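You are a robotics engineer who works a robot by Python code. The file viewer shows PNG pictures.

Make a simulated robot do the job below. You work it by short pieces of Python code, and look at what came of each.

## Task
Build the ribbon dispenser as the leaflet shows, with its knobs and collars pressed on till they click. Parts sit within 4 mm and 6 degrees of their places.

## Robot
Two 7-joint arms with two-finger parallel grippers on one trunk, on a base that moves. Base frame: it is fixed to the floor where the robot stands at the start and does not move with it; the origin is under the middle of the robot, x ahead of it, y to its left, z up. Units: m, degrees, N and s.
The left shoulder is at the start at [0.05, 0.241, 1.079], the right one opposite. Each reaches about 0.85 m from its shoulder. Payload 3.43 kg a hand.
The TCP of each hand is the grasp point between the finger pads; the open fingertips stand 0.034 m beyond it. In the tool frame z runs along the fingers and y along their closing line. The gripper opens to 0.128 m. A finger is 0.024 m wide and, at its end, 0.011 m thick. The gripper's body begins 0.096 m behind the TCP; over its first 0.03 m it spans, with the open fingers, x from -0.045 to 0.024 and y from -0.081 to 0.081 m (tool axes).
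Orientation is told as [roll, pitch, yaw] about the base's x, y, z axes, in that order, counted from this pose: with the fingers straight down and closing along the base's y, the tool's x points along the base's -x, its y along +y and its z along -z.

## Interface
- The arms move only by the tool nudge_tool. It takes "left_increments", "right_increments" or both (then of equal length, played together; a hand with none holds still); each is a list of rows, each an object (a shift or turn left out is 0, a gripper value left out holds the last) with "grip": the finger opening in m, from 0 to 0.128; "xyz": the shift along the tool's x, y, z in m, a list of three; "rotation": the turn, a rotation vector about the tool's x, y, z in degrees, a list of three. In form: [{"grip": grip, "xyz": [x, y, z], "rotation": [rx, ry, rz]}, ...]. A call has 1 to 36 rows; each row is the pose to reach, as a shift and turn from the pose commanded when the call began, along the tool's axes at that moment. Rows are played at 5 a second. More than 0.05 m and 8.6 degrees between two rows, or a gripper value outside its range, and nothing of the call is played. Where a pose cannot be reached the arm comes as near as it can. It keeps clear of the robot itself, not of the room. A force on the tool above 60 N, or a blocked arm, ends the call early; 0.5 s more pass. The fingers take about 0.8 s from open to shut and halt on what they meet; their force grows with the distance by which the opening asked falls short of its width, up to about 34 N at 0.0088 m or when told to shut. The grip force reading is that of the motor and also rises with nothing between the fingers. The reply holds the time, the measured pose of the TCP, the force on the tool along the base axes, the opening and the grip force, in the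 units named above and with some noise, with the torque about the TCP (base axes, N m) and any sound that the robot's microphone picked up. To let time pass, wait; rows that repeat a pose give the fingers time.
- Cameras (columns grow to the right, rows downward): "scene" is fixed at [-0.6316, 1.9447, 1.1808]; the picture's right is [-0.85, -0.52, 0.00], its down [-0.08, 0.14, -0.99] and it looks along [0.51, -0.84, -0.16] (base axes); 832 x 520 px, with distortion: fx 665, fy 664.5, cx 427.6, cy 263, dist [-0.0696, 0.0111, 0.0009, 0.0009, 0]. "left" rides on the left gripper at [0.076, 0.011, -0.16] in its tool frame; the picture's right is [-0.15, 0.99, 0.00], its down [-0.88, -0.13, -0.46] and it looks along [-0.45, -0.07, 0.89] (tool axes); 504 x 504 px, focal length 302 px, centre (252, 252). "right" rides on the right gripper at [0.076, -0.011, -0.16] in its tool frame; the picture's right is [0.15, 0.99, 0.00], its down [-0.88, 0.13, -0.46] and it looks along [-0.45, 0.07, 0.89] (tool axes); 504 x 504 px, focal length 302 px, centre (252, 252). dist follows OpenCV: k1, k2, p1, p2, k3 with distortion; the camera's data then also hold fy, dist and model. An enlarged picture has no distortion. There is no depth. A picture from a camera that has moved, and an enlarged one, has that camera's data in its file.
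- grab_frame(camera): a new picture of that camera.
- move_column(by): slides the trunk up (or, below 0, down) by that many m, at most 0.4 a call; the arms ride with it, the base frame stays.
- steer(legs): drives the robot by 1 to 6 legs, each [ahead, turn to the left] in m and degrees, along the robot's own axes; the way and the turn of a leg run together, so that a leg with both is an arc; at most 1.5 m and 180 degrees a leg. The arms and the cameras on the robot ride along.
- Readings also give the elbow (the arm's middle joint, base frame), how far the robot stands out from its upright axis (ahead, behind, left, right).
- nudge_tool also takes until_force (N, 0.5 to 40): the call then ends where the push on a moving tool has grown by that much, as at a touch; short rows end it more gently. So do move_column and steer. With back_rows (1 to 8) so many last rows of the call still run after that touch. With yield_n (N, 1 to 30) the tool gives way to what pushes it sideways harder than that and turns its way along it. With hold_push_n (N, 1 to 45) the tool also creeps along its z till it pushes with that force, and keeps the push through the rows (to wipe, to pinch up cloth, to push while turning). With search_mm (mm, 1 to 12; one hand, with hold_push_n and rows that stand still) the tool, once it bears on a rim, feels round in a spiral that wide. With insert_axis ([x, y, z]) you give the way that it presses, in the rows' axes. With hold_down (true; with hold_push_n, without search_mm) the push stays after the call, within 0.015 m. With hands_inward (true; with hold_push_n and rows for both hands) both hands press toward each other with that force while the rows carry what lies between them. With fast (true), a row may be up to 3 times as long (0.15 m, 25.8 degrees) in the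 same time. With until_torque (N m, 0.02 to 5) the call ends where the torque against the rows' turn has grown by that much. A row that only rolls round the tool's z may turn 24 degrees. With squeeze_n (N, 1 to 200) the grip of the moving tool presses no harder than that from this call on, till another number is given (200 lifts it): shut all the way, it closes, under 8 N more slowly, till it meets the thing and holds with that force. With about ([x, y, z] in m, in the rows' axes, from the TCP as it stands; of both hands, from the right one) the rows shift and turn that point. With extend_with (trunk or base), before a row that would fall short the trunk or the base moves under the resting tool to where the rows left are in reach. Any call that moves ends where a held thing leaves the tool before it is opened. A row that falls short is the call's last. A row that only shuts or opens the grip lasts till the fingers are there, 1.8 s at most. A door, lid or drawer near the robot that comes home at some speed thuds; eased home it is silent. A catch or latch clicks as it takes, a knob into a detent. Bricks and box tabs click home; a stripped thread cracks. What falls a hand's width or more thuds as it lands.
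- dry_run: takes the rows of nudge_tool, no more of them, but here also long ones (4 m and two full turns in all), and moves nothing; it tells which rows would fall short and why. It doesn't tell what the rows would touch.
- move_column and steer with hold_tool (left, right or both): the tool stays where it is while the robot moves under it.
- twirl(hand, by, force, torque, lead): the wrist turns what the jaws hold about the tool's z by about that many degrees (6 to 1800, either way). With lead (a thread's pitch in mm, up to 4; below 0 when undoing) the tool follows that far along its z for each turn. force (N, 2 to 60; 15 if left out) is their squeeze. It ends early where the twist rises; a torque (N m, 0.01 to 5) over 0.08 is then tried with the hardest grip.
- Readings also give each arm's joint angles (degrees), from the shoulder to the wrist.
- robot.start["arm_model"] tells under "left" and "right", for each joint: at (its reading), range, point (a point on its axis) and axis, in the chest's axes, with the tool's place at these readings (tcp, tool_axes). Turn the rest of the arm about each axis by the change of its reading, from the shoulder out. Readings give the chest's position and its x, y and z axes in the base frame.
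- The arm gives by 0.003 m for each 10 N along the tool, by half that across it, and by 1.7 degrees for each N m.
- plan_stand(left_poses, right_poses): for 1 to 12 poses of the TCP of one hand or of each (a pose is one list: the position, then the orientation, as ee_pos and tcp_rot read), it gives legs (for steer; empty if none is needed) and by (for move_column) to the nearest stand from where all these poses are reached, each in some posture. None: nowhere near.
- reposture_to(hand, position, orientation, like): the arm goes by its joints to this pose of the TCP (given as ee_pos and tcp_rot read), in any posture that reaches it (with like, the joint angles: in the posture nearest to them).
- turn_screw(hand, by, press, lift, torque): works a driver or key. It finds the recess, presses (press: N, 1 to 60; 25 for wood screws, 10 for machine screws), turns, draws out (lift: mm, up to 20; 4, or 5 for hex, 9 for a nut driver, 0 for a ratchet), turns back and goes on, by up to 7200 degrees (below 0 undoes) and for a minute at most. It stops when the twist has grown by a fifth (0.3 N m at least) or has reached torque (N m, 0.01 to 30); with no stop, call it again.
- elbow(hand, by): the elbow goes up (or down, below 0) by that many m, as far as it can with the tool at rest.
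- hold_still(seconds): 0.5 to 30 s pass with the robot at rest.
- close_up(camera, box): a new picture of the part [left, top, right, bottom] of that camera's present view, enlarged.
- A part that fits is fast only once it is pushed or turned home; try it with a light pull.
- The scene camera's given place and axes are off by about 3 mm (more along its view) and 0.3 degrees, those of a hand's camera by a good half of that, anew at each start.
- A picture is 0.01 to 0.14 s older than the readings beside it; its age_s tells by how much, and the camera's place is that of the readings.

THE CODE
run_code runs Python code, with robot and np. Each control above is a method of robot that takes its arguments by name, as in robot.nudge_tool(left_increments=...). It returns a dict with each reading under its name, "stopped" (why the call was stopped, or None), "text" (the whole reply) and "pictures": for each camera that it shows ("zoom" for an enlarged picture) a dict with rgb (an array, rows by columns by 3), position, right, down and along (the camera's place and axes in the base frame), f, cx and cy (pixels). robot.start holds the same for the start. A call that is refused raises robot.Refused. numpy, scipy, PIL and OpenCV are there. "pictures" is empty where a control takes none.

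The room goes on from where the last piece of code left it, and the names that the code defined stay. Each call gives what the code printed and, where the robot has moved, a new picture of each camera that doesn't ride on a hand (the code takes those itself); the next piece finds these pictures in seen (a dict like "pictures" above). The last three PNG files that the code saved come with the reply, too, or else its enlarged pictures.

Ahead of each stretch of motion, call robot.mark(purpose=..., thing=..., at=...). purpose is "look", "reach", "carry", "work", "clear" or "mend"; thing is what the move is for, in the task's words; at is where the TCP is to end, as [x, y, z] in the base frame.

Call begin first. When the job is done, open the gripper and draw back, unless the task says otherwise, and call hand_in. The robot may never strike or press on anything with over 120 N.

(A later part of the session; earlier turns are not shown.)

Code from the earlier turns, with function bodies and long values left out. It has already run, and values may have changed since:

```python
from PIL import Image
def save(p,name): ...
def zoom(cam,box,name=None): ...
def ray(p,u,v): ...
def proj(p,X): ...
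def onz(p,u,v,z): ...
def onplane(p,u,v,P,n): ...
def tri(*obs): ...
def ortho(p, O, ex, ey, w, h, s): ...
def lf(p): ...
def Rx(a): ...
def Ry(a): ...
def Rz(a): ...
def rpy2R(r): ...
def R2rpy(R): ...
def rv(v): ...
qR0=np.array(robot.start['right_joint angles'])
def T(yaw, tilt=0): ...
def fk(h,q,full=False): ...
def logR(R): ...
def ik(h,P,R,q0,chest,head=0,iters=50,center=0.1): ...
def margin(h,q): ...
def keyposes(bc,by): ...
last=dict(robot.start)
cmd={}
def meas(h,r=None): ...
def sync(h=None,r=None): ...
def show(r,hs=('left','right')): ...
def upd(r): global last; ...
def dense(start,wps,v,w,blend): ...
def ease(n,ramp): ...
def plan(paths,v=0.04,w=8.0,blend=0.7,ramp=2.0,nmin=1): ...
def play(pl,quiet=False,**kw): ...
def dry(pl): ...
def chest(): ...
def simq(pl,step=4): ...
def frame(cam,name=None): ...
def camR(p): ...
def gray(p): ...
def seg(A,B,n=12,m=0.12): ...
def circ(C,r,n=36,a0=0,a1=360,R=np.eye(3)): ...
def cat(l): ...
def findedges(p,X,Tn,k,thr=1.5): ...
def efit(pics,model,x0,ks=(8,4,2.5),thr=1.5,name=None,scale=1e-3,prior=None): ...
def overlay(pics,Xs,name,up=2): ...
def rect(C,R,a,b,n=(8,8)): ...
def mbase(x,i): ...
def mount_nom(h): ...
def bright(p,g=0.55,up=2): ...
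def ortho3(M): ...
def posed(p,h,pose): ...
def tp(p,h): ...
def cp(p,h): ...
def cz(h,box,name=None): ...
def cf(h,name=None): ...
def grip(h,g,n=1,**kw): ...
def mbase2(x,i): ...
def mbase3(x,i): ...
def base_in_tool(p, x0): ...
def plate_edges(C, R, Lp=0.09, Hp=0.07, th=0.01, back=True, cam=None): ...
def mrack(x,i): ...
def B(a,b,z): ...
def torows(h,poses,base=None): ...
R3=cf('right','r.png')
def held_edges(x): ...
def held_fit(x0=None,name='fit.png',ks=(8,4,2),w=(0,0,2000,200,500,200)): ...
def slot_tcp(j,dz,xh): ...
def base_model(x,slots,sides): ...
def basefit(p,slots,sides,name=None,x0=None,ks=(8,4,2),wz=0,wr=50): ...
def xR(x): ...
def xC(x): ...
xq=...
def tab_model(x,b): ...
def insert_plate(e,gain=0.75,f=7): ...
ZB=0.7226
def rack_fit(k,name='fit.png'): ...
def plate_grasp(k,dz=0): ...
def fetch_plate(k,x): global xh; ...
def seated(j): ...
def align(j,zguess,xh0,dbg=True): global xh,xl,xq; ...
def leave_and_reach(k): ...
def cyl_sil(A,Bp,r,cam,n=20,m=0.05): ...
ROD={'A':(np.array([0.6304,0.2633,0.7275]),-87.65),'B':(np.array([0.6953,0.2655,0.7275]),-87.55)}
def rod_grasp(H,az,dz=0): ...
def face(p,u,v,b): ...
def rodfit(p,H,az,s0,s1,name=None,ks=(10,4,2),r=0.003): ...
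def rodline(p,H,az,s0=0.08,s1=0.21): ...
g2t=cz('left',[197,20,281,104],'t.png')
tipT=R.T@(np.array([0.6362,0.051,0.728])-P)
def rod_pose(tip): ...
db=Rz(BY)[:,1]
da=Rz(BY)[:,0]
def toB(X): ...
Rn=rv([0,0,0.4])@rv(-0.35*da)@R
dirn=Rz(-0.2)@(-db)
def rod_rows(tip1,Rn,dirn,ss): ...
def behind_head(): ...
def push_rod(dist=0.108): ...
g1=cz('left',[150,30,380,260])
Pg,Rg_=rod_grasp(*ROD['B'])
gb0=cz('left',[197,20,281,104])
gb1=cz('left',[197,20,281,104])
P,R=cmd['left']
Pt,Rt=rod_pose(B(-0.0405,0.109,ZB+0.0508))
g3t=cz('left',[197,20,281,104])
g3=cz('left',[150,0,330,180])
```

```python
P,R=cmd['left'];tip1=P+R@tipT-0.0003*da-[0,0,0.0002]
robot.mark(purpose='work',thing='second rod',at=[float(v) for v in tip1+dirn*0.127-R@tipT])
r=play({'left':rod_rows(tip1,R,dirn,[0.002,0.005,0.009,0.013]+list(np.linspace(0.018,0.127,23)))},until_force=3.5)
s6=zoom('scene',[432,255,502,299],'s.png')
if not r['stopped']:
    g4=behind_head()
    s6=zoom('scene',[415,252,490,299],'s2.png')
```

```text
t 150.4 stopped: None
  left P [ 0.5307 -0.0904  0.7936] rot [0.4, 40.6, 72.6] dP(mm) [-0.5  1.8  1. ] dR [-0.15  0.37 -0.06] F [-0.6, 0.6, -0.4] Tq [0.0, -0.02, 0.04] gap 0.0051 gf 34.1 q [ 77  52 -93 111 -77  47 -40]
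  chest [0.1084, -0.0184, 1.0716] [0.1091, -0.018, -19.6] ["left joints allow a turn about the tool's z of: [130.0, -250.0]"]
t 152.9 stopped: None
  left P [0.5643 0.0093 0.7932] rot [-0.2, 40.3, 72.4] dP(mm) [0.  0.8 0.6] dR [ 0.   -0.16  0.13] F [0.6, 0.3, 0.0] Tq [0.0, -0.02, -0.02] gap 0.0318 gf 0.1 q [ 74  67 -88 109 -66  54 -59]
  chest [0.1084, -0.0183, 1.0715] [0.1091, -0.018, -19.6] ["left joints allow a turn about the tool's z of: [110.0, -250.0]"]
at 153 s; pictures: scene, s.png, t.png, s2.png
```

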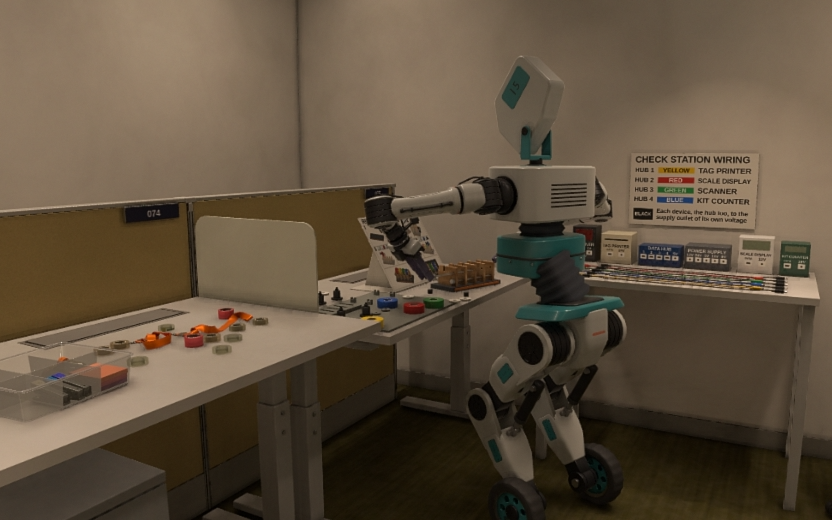

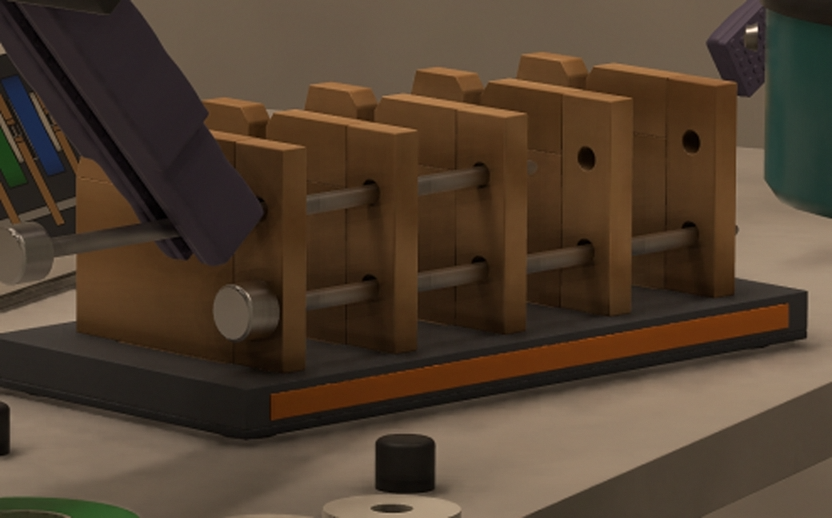

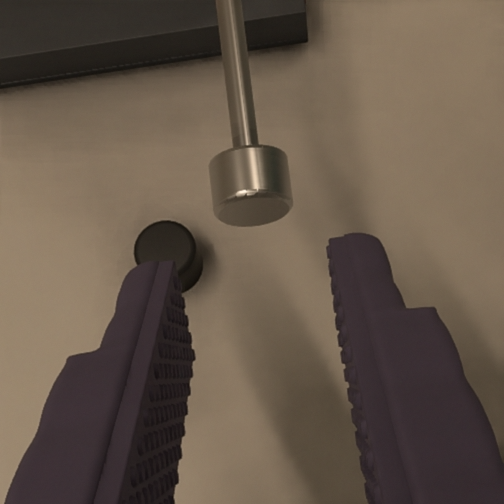

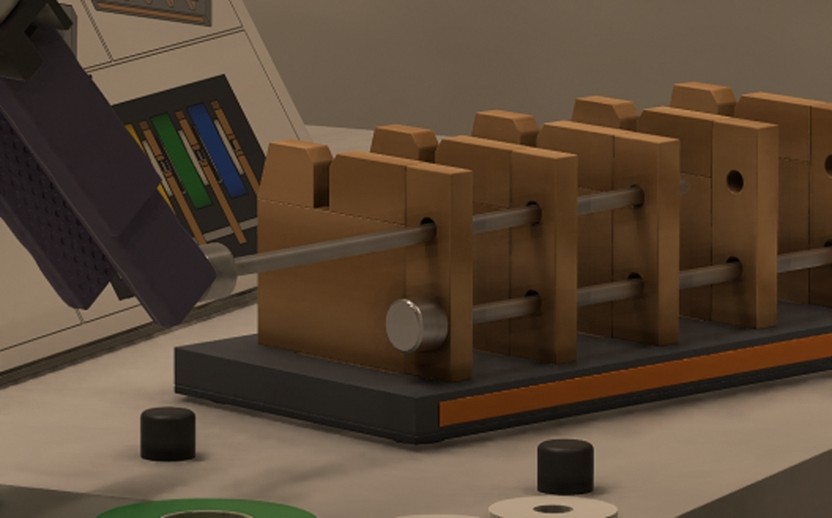

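```python
P,R=cmd['left'];print(toB(P))
robot.mark(purpose='work',thing='second rod',at=[float(v) for v in P+dirn*0.1025])
grip('left',0.0,quiet=True)
ss=list(np.linspace(0.005,0.095,20))+[0.098,0.1005,0.1025]
r=play({'left':[(P+dirn*s-[0,0,0.0025*min(1,s/0.005)],R,None) for s in ss]},until_force=3)
print(toB(meas('left')[0]))
g4=cz('left',[200,170,284,254],'t.png')
s6=zoom('scene',[432,255,502,299],'s.png')
R7=cz('right',[190,70,274,154],'r.png')
ch,hd=chest();qn=np.array(last['right_joint angles'])
for K in ([0.439,-0.072],[0.572,-0.053]):
    for yw in (-45,-25,-5,15,35):
        q,e_,a=ik('right',np.r_[K-0.011*Rz(yw)[:2,0],0.74],T(yw,30),qR0,ch,hd);print(K,yw,np.round(q),round(e_,1),round(a,1),margin('right',q))
```

```text
[-41.6049 248.0271  70.04  ]
t 158.7 stopped: None
  left P [ 0.5315 -0.0881  0.791 ] rot [-0.2, 40.3, 72.4] dP(mm) [-0.8  0.7  0.9] dR [ 0.   -0.16  0.13] F [-0.8, 0.6, -0.8] Tq [-0.01, 0.0, -0.03] gap 0.0 gf 26.5 q [ 77  53 -92 111 -78  47 -40]
  chest [0.1085, -0.0177, 1.0707] [0.1091, -0.018, -19.6] ["left joints allow a turn about the tool's z of: [130.0, -250.0]"]
[-42.9119 145.9845  68.4   ]
[0.439, -0.072] -45 [  85.  -16. -111.  103. -116.   98.  -32.] 0.0 0.0 j2:7
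[0.439, -0.072] -25 [  85.   -9. -112.  113. -126.   94.  -47.] 0.0 0.0 j2:14
[0.439, -0.072] -5 [  82.   -0. -111.  121. -136.   88.  -66.] 0.0 0.0 j4:23
[0.439, -0.072] 15 [  75.   12. -107.  126. -143.   81.  -92.] 0.0 0.0 j4:18
[0.439, -0.072] 35 [  69.   22.  -99.  127. -141.   71. -123.] 0.0 0.0 j4:17
[0.572, -0.053] -45 [  78.  -20. -103.   71. -124.   93.  -60.] 0.0 0.0 j2:3
[0.572, -0.053] -25 [  80.  -12. -104.   84. -128.   86.  -72.] 0.0 0.0 j2:11
[0.572, -0.053] -5 [  79.   -3. -103.   93. -133.   78.  -89.] 0.0 0.0 j2:20
[0.572, -0.053] 15 [  75.    5.  -99.   98. -134.   69. -112.] 0.0 0.0 j2:28
[0.572, -0.053] 35 [  75.   11.  -97.   97. -125.   58. -139.] 0.0 0.0 j7:33
at 159 s; pictures: scene, t.png, s.png, r.png
```

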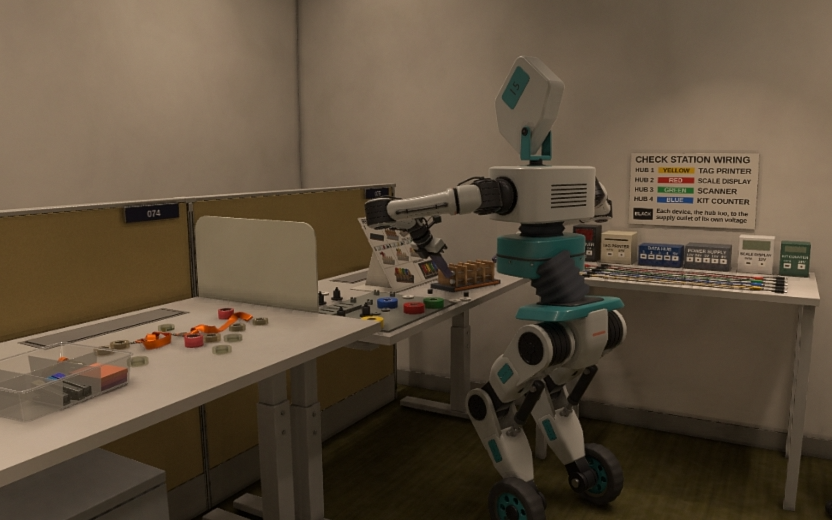

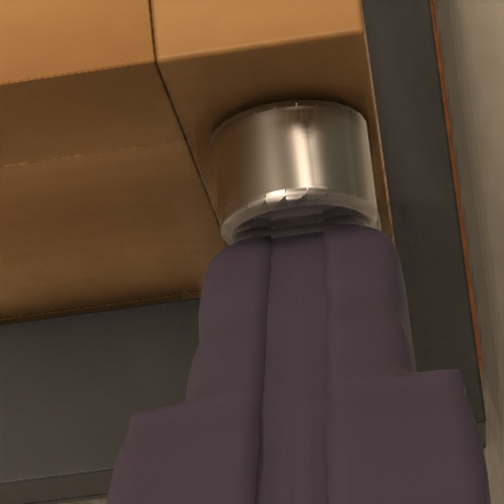

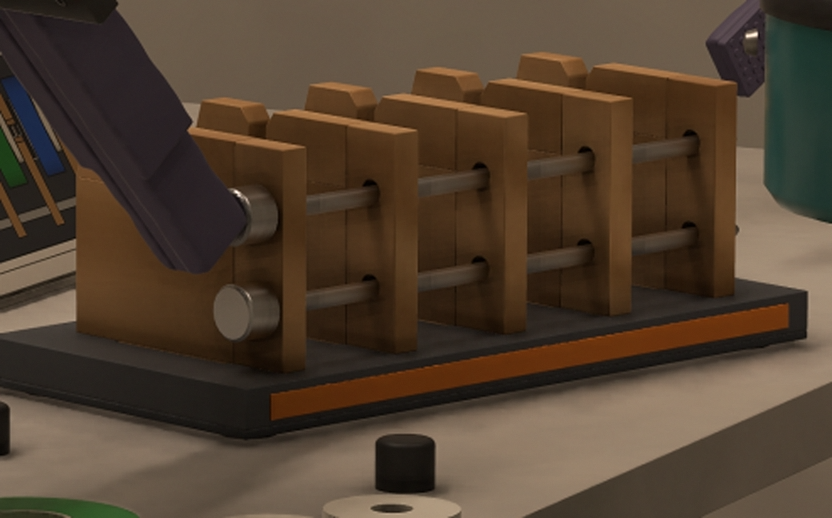

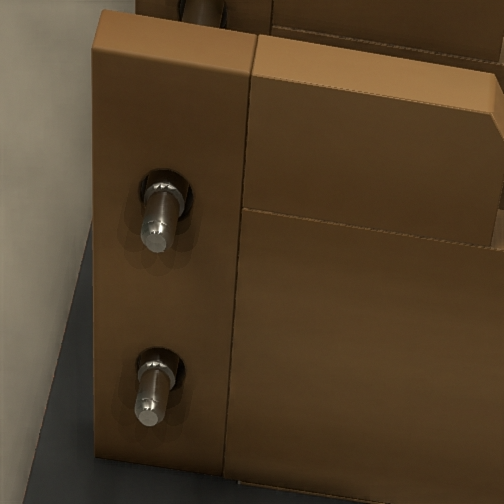

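```python
def faceq(p,u,v,axis,val):
    Rq=xR(xq);o=np.zeros(3);o[axis]=val
    return Rq.T@(onplane(p,u,v,xC(xq)+Rq@o,Rq[:,axis])-xC(xq))*1000
print('holes',faceq(R7,166,194,1,-0.101),faceq(R7,159,371,1,-0.101))
print('tips',faceq(R7,157,243,2,0.0497),faceq(R7,149,418,2,0.0197))
ZT=0.7025
def knob_grasp(K,yw,dz=0,h=0.011): return np.r_[np.array(K)-h*Rz(yw)[:2,0],ZT+0.0354+0.002+dz],T(yw,30)
K1=np.array([0.439,-0.072]);YK=-10
Pg,Rg_=knob_grasp(K1,YK,0.028)
P,R=cmd['right']
pl=plan({'right':[([0.425,-0.38,0.84],T(-80,-28),0.034),([0.41,-0.17,0.83],T(-25,18)),(Pg+[0,0,0.015],Rg_),(Pg,Rg_,None,0.015)]})
r=dry(pl)
if 'every row is in reach' in r['text']:
    robot.mark(purpose='reach',thing='first knob',at=[float(v) for v in knob_grasp(K1,YK)[0]])
    r=play(pl)
    k0=cf('right','r.png');k1=cz('right',[200,140,320,260],'t.png')
```

```text
holes [ -38.9342 -101.       50.4225] [ -39.2434 -101.       19.7407]
tips [ -38.8647 -111.6061   49.7   ] [ -39.3556 -112.3722   19.7   ]
20 rows; every row is in reach
t 162.9 stopped: None
  right P [ 0.4305 -0.07    0.7663] rot [-0.1, -29.9, -10.1] dP(mm) [ 2.3  0.1 -1.6] dR [-0.07  0.11 -0.15] F [-0.5, 0.2, 0.5] Tq [0.03, 0.02, 0.02] gap 0.0345 gf 0.0 q [  82   -1 -105  121 -132   94  -64]
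  chest [0.1092, -0.0194, 1.0689] [0.1091, -0.018, -19.6] ["right joints allow a turn about the tool's z of: [270.0, -120.0]"]
at 163 s; pictures: scene, r.png, t.png
```

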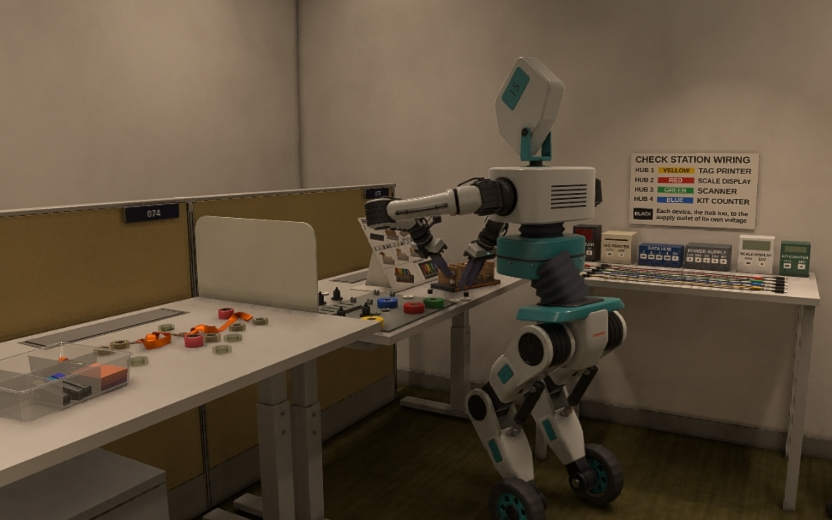

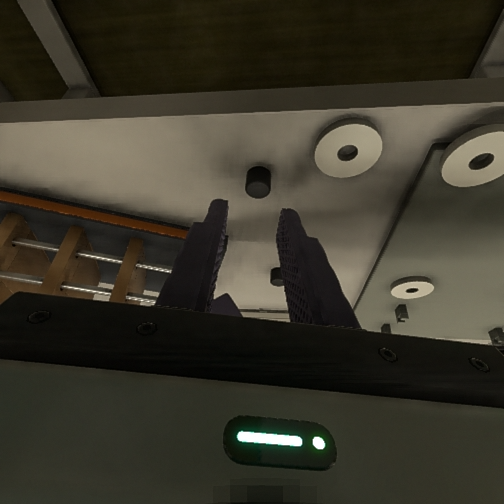

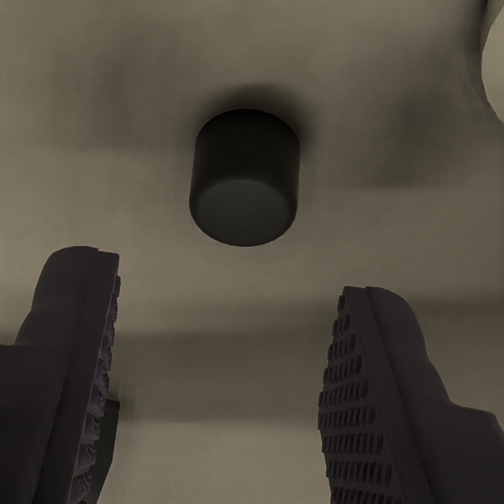

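```python
def cyl_outline(C,r,h,cam,R=np.eye(3),fil=0.0,span=70,sides=True,n=14):
    # C: centre of the bottom face, axis R[:,2]
    w=R.T@(np.array(cam)-C);az=np.degrees(np.arctan2(w[1],w[0]));ax=R[:,2]
    el=np.arctan2(w[2],np.hypot(w[0],w[1]))
    E=[circ(C,r,n,az-span,az+span,R),circ(C+ax*(h-fil*(1-np.cos(el))),r-fil*(1-np.sin(el)),n,az+180-span,az+180+span,R)]
    if sides:E.append(cyl_sil(C,C+ax*(h-fil),r,cam,6,0.15))
    return cat(E)
k1=cz('right',[216,140,300,224])
xk=efit([k1],lambda x,i:cyl_outline(np.array([x[0],x[1],ZT]),x[2],x[3],k1['position'],fil=0.0015),[0.437,-0.071,0.008,0.015],ks=(25,10,4,2),name='fit.png')
kL=posed(g3,'left',(Pt,Rt))
print('tri top',tri((cp(k1,'right'),*proj(k1,[xk[0],xk[1],ZT+xk[3]])),(posed(R3,'right',(np.array([0.4482,-0.4758,0.79]),T(-108,-58))),168.5,28.5)))
kc=cz('right',[305,105,395,195],'t.png')
```

```text
fit [ 0.4376 -0.0709  0.0091  0.015 ] n 40 med|res|px 0.11
tri top (array([ 0.433 , -0.0708,  0.7208]), [0.9, 0.9])
at 163 s; pictures: fit.png, t.png
```

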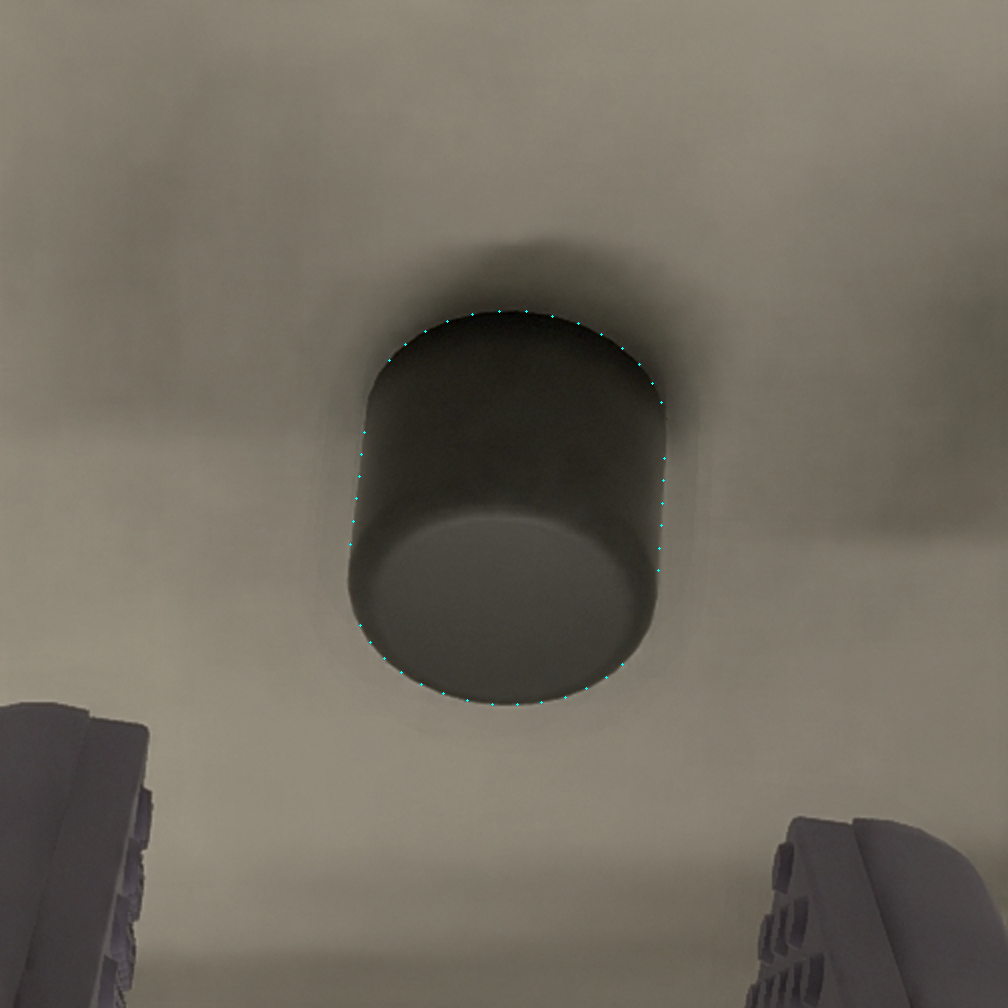

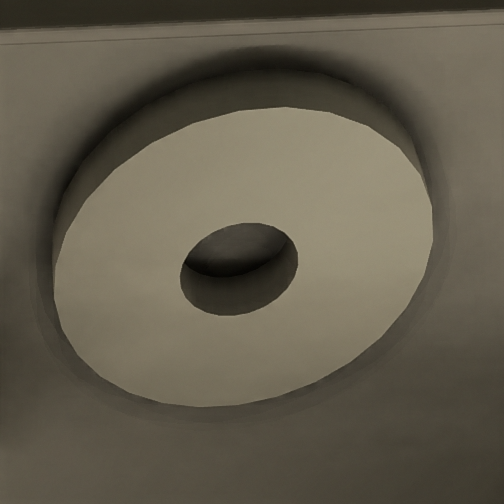

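```python
ZT=0.704
def knobfit(p,K,name='fit.png',ks=(25,10,4,2)):
    return efit([p],lambda x,i:cyl_outline(np.array([x[0],x[1],x[2]]),0.00897,0.0148,p['position'],fil=0.0015),[K[0],K[1],ZT],ks=ks,name=name)
xk=knobfit(k1,[0.4362,-0.0708],None,(4,2))
Pg,Rg_=knob_grasp([0.4363,-0.0708],YK)
r=play(plan({'right':[(Pg,Rg_)]},v=0.005,ramp=1),until_force=2.5)
k2=cz('right',[210,180,294,264])
xk=knobfit(k2,[0.4363,-0.0708])
print('knob foot in tool',cmd['right'][1].T@(xk-cmd['right'][0])*1000)
sk=zoom('scene',[450,275,490,300],'s.png')
```

```text
fit [ 0.4353 -0.0707  0.705 ] n 40 med|res|px 0.13
t 164.9 stopped: None
  right P [ 0.4281 -0.0701  0.7404] rot [0.1, -29.9, -10.0] dP(mm) [ 2.6 -1.2 -1. ] dR [0.1  0.08 0.05] F [0.5, -1.0, 0.0] Tq [0.02, 0.0, -0.01] gap 0.0345 gf 0.1 q [  80   -2 -109  119 -135   92  -63]
  chest [0.1092, -0.0193, 1.069] [0.1091, -0.018, -19.6] ["right joints allow a turn about the tool's z of: [260.0, -130.0]"]
fit [ 0.4352 -0.0706  0.7052] n 40 med|res|px 0.13
knob foot in tool [ 9.5192  0.0329 36.3391]
at 165 s; pictures: scene, fit.png, s.png
```

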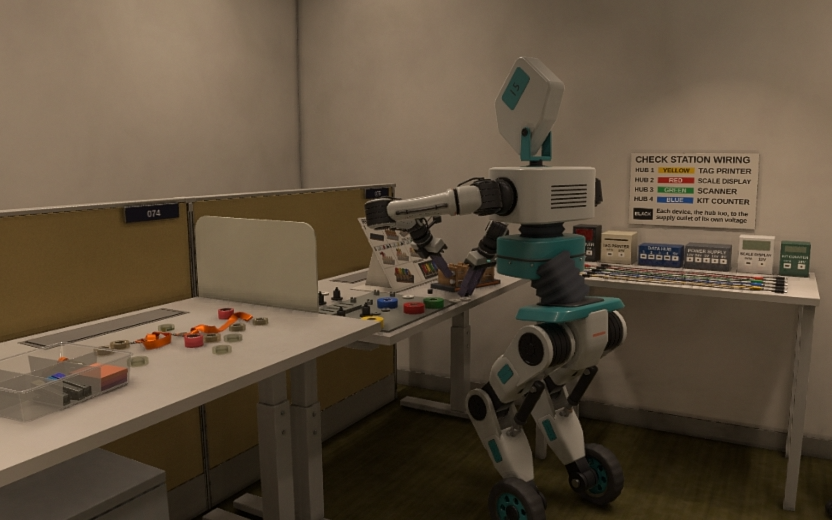

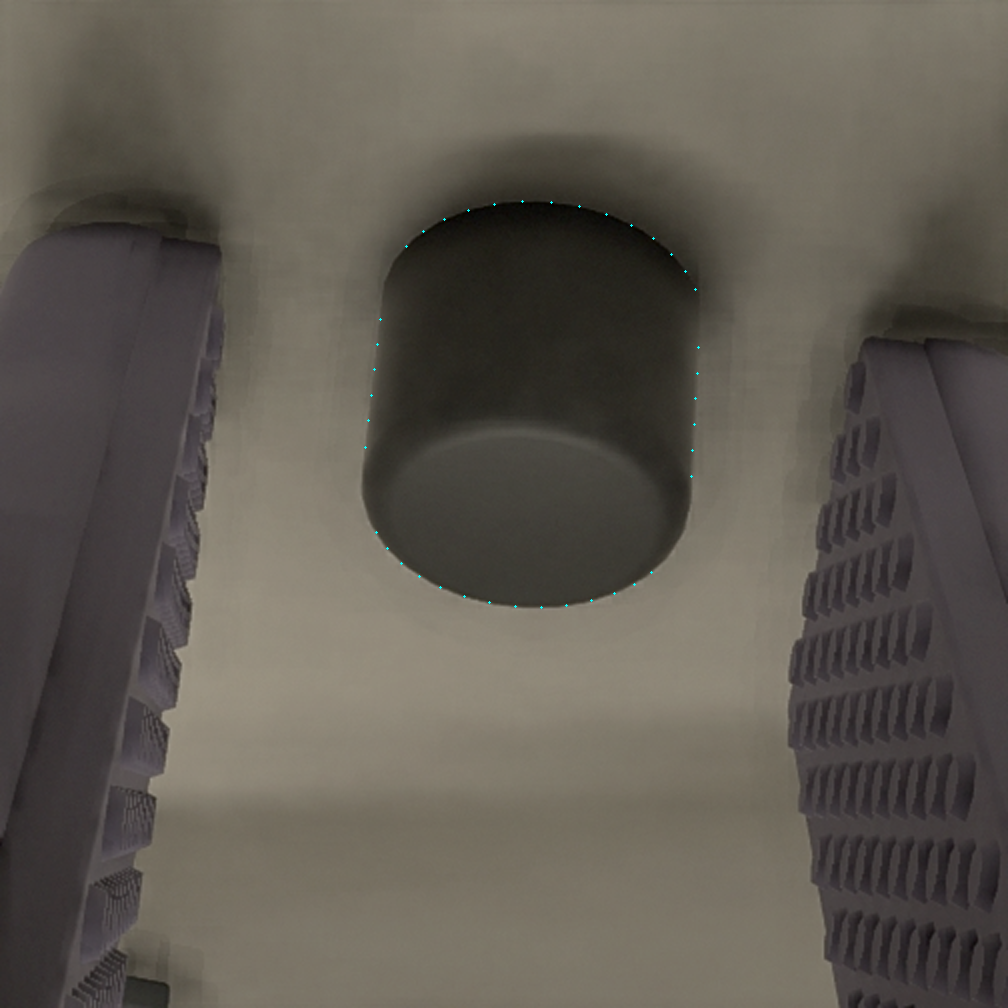

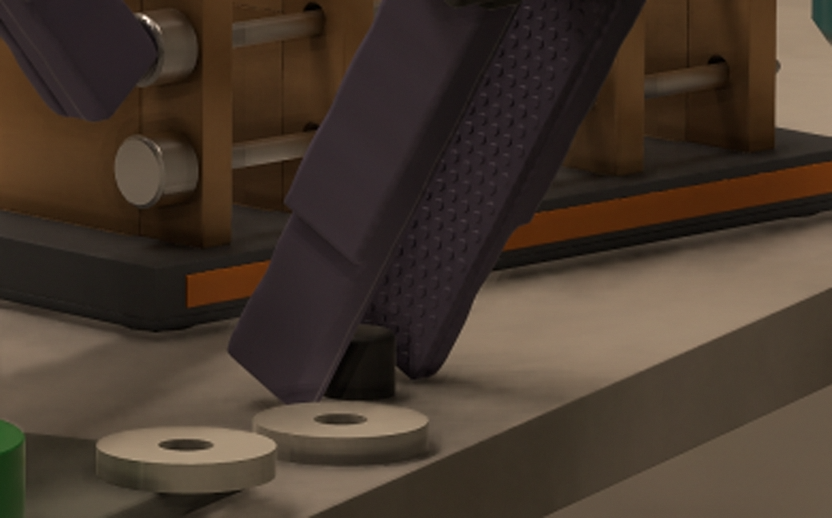

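```python
r=grip('right',0.0)
def knob_in_tool(x0,name=None):
    p=posed(zoom('right',[210,180,294,264]),'right',(np.zeros(3),T(0,30)))
    f0=T(0,30)@np.array(x0)
    x=efit([p],lambda x,i:cyl_outline(x[:3],0.00897,0.0148,p['position'],R=Ry(x[3]*1000),fil=0.0015,sides=False,span=55),[*f0,0],ks=(8,4,2),name=name,prior=lambda x:np.array([(x[2]-f0[2])*3000,x[3]*1500]))
    return T(0,30).T@x[:3]
kT=knob_in_tool([0.0095,0,0.0363],'fit.png');print(kT*1000)
RKN=T(-17.7-90,-60)
def Bq(a,b,z): return xC(xq)+Rz(xq[2]*1000)@[a,b,z]
if 0.015<r['right_finger_gap']<0.019:
    P,R=cmd['right'];Pt=Bq(-0.039,-0.1116-0.007,0.0497)-RKN@kT
    pl=plan({'right':[(P+[0,0,0.03],R,None,0.015),([0.41,-0.17,0.83],T(-25,18)),([0.415,-0.35,0.85],T(-80,-28)),(Pt-db*0.045+[0,0,0.015],RKN),(Pt-db*0.02,RKN,None,0.015),(Pt,RKN,None,0.008)]})
    r=dry(pl)
```

```text
t 165.6 stopped: None
  right P [ 0.4282 -0.0702  0.7404] rot [0.1, -29.9, -10.0] dP(mm) [ 2.7 -1.3 -1. ] dR [0.1  0.08 0.05] F [-0.4, -0.2, 0.6] Tq [-0.02, -0.04, 0.01] gap 0.0171 gf 33.9 q [  80   -2 -109  119 -135   92  -63]
  chest [0.1092, -0.0193, 1.0689] [0.1091, -0.018, -19.6] ["right joints allow a turn about the tool's z of: [260.0, -130.0]"]
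fit [ 0.0097 -0.0001 -0.0361 -0.0001] n 30 med|res|px 0.11
[ 9.687  -0.065  36.1403]
26 rows; every row is in reach
at 166 s; pictures: scene, fit.png
```

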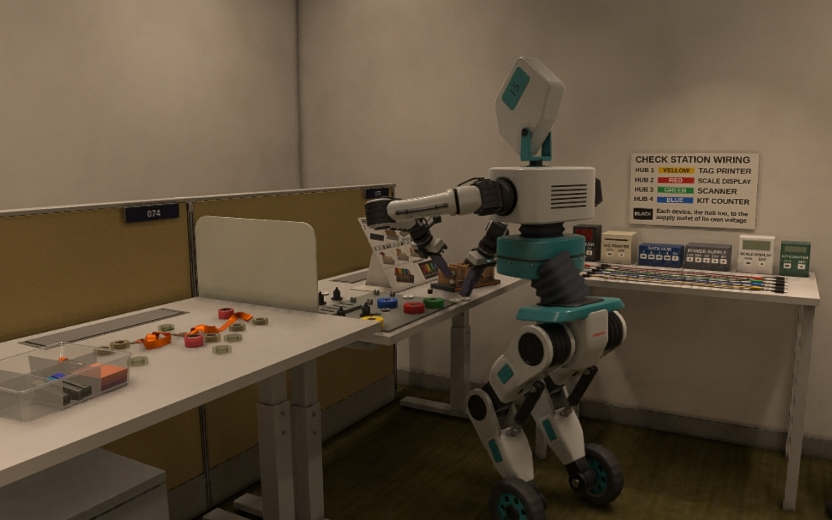

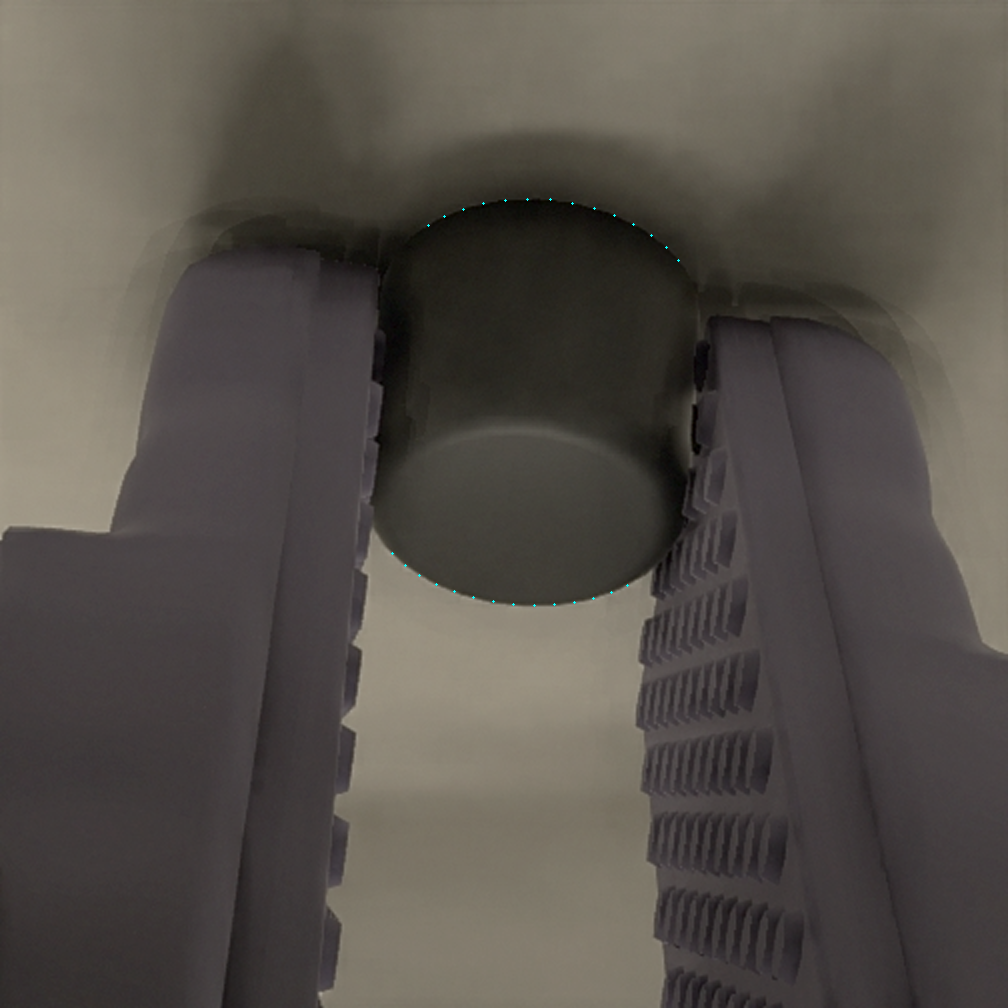

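```python
P,R=cmd['right'];Pt=Bq(-0.039,-0.1116-0.012,0.0497)-RKN@kT
robot.mark(purpose='carry',thing='first knob',at=[float(v) for v in Pt+db*0.021])
pl=plan({'right':[(P+[0,0,0.03],R,None,0.015),([0.41,-0.17,0.83],T(-25,18)),([0.415,-0.35,0.85],T(-80,-28)),(Pt-db*0.04+[0,0,0.015],RKN),(Pt-db*0.018,RKN,None,0.015),(Pt,RKN,None,0.008)]})
r=play(pl)
kT2=knob_in_tool(kT);print(kT2*1000)
k3=cz('right',[200,140,400,340]);k4=cz('right',[212,160,296,244])
Image.fromarray(bright(k3,0.7)).save('r.png');Image.fromarray(bright(k4,0.7)).save('t.png')
sk=zoom('scene',[478,255,518,280],'s.png')
```

```text
t 171.1 stopped: None
  right P [ 0.4393 -0.3779  0.7814] rot [-0.1, 59.9, -107.9] dP(mm) [ 1.4 -1.3 -1.8] dR [-0.08  0.08 -0.11] F [0.1, 0.7, -1.3] Tq [0.01, -0.02, -0.01] gap 0.0171 gf 34.4 q [ 50  66 -68  88 -42  66 -95]
  chest [0.1085, -0.0174, 1.0732] [0.1091, -0.018, -19.6] ["right joints allow a turn about the tool's z of: [280.0, -80.0]"]
fit [ 0.0104 -0.     -0.0369 -0.    ] n 30 med|res|px 0.11
[ 9.4768 -0.0186 37.1359]
at 171 s; pictures: scene, r.png, t.png, s.png
```

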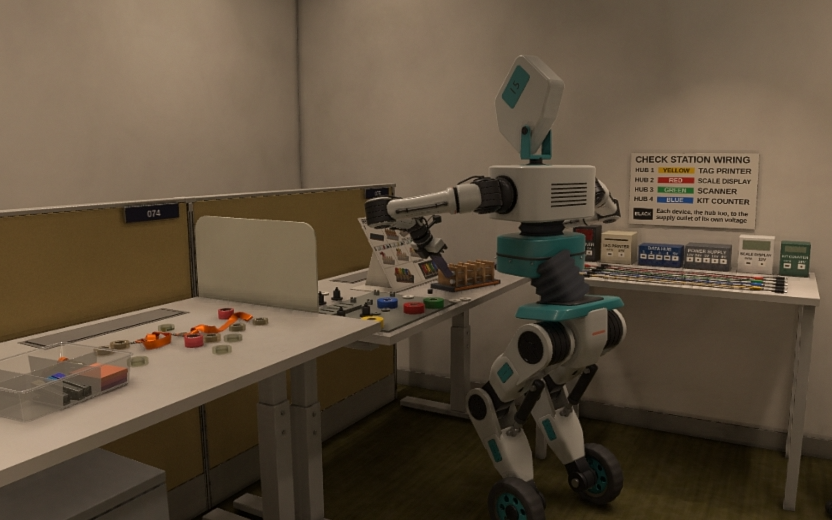

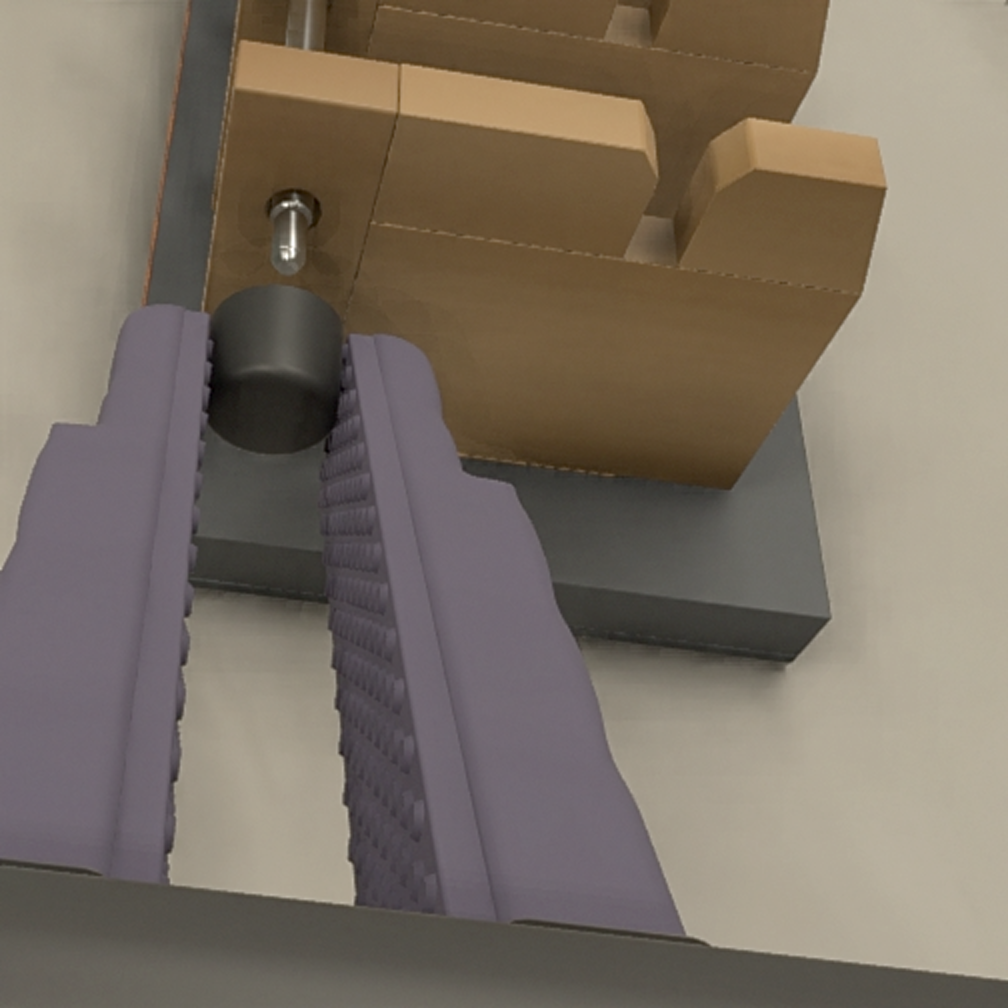

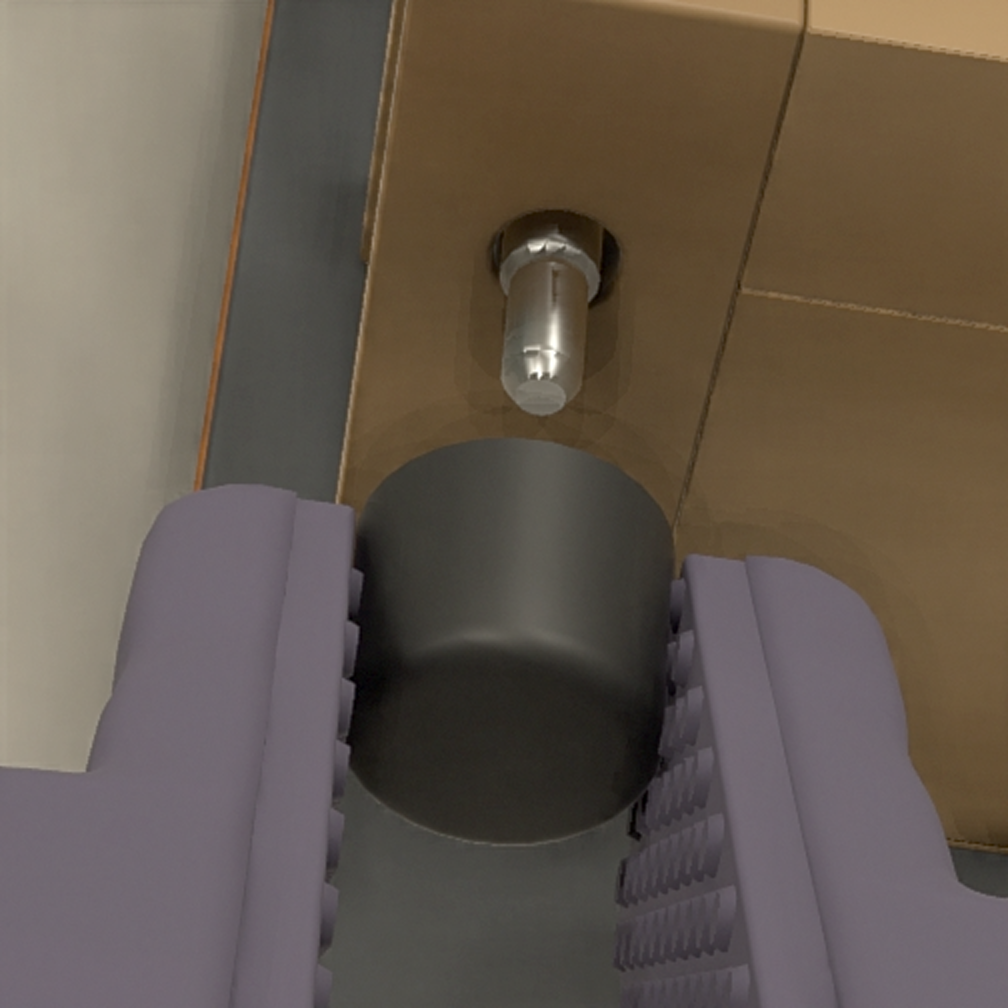

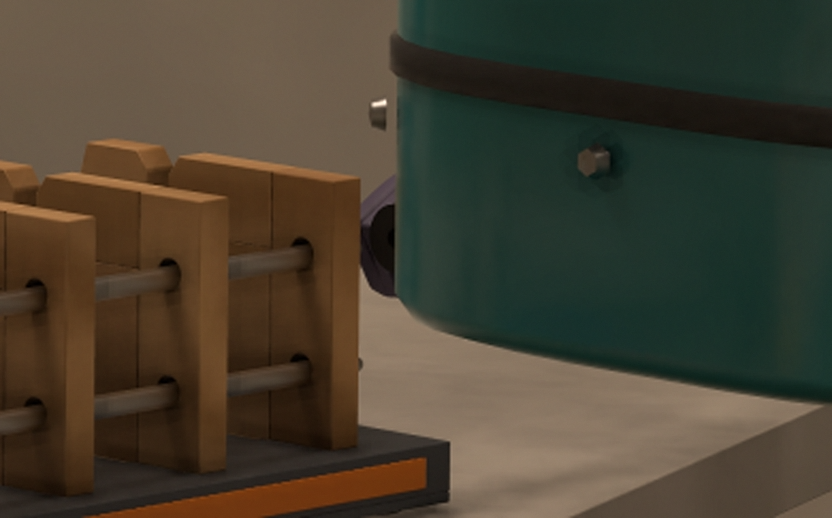

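```python
def p5_model(x,full=True):
    R=xR(x);C=xC(x);f=lambda a,z,b=0:C+R@[a,b,z]
    E=[seg(f(-.0498,.04),f(-.0498,.07),8),seg(f(-.0498,.07,.01),f(.005,.07,.01),14),seg(f(.02,.07,.01),f(.039,.07,.01),6),
       seg(f(.0452,0),f(.0452,.05),12),seg(f(0.026,0),f(.0452,0),8),seg(f(-.0498,.07,0),f(-.0498,.07,.01),4),seg(f(-.0498,.07),f(.005,.07),10),
       seg(f(-0.005,0,-.024),f(.06,0,-.024),10),seg(f(.06,0,-.024),f(.06,0,.01),8)]
    return cat(E)
def p5_fit(p,name='fit.png',x0=None):
    if x0 is None:
        C=Bq(0,-0.101,0);x0=np.array([C[0],C[1],xq[2],C[2],0,0])
    return efit([p],lambda x,i:p5_model(x),x0,ks=(12,6,3,2),name=name,prior=lambda x:np.array([x[4]*300,x[5]*300]))
x5=p5_fit(k3)
def in5(X): return xR(x5).T@(np.array(X)-xC(x5))*1000
P,R=cmd['right']
print('knob mouth',in5(P+R@kT),in5(P+R@kT2),'axis',xR(x5).T@R@[0.5,0,0.866])
print('hole',in5(onplane(k4,555/2,258/2,xC(x5),xR(x5)[:,1])))
print('tip at z=49.4',in5(onplane(k4,541/2,398/2,xC(x5)+xR(x5)@[0,0,0.0494],xR(x5)[:,2])))
Image.fromarray(bright(zoom('scene',[490,261,502,269]),0.5,1)).save('s.png')
```

```text
fit [ 0.4942 -0.3317 -0.0178  0.7231  0.     -0.0002] n 80 med|res|px 0.15
knob mouth [-39.8582 -23.7837  50.5033] [-39.8149 -23.027   49.8227] axis [-0.0016  1.     -0.0007]
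hole [-39.0779  -0.      50.1888]
tip at z=49.4 [-39.1004 -10.8011  49.4   ]
at 171 s; pictures: fit.png, s.png
```

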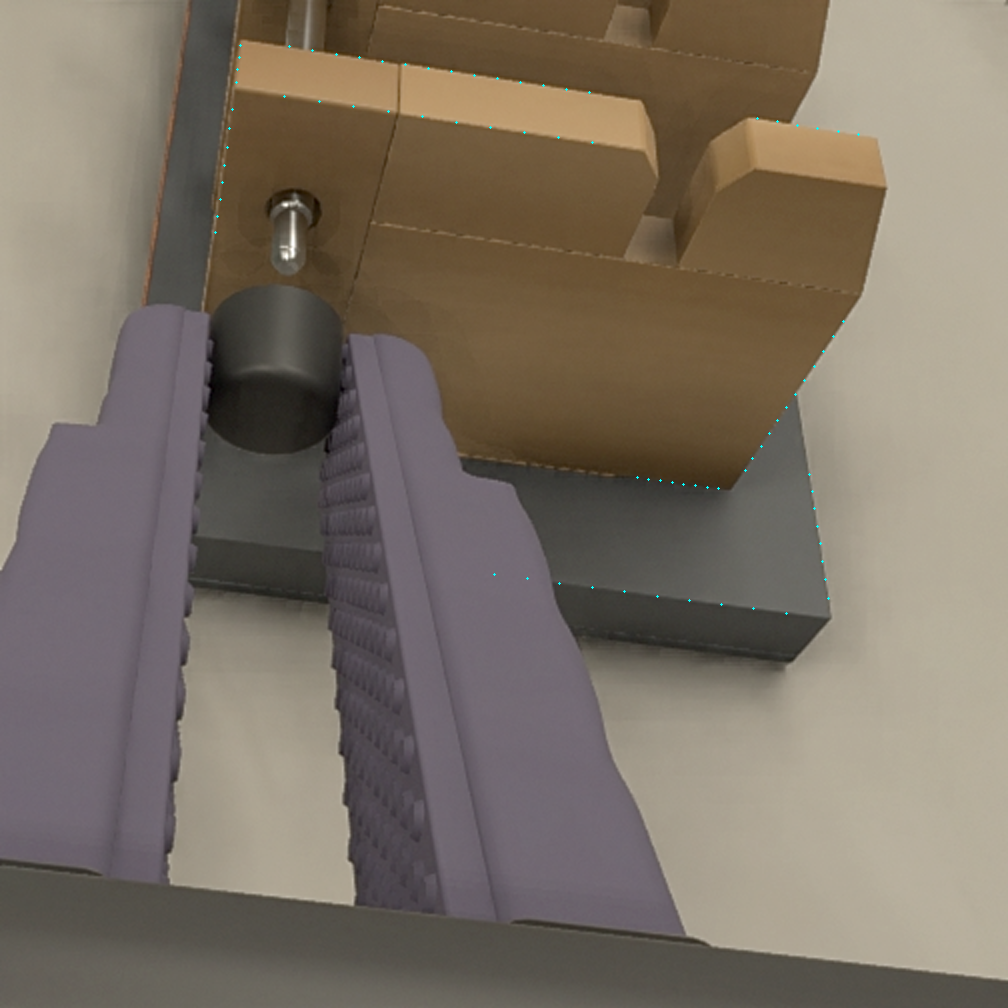

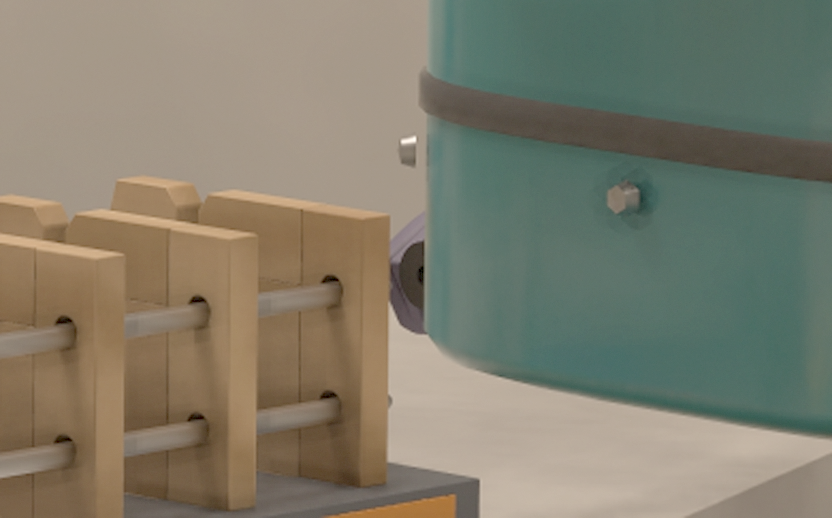

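```python
def resync_on_line(h,P0,R0,m0,d):
    # after a force stop: the commanded pose lies on the line, as far along as the tool got
    s=(meas(h)[0]-m0)@d;cmd[h]=(P0+s*d,R0)
P,R=cmd['right'];m0=meas('right')[0];dq=xR(x5)[:,1];aq=xR(x5)[:,0]
P1=P+0.0007*aq-[0,0,0.0009]
robot.mark(purpose='work',thing='first knob',at=[float(v) for v in P1+dq*0.022])
ss=[0.003,0.007,0.010,0.012,0.014,0.016,0.018,0.020,0.0215]
r=play({'right':[(P1+dq*s,R,None) for s in ss]},until_force=3)
if r['stopped']: resync_on_line('right',P1,R,m0,dq)
print('went',(meas('right')[0]-m0)@dq*1000,'left F',r['left_force'])
def knob_state(name='t.png'):
    global x5
    k3=cz('right',[200,140,400,340]);k4=cz('right',[212,160,296,244]);Image.fromarray(bright(k4,0.7)).save(name)
    x5=p5_fit(k3,None,x5);kk=knob_in_tool(kT2);P,R=cmd['right'];print('knob in tool',kk*1000,'mouth',in5(P+R@kk))
knob_state()
```

```text
t 173.3 stopped: None
  right P [ 0.4475 -0.3573  0.7824] rot [-0.1, 59.9, -107.9] dP(mm) [ 2.3 -0.9  0.1] dR [-0.08  0.08 -0.11] F [0.0, -1.7, 0.2] Tq [0.01, -0.02, 0.02] gap 0.0171 gf 33.8 q [ 50  64 -69  90 -43  63 -92]
  chest [0.1085, -0.0174, 1.0732] [0.1091, -0.018, -19.6] ["right joints allow a turn about the tool's z of: [290.0, -80.0]"]
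went 22.12103214243011 left F [0.7, -0.2, -0.2]
fit [ 0.494  -0.331  -0.0179  0.7231  0.0001 -0.0003] n 78 med|res|px 0.19
fit [ 0.0105  0.     -0.037  -0.    ] n 28 med|res|px 0.09
knob in tool [ 9.4362  0.0096 37.2933] mouth [-38.5419  -2.0507  48.9061]
at 173 s; pictures: scene, t.png
```

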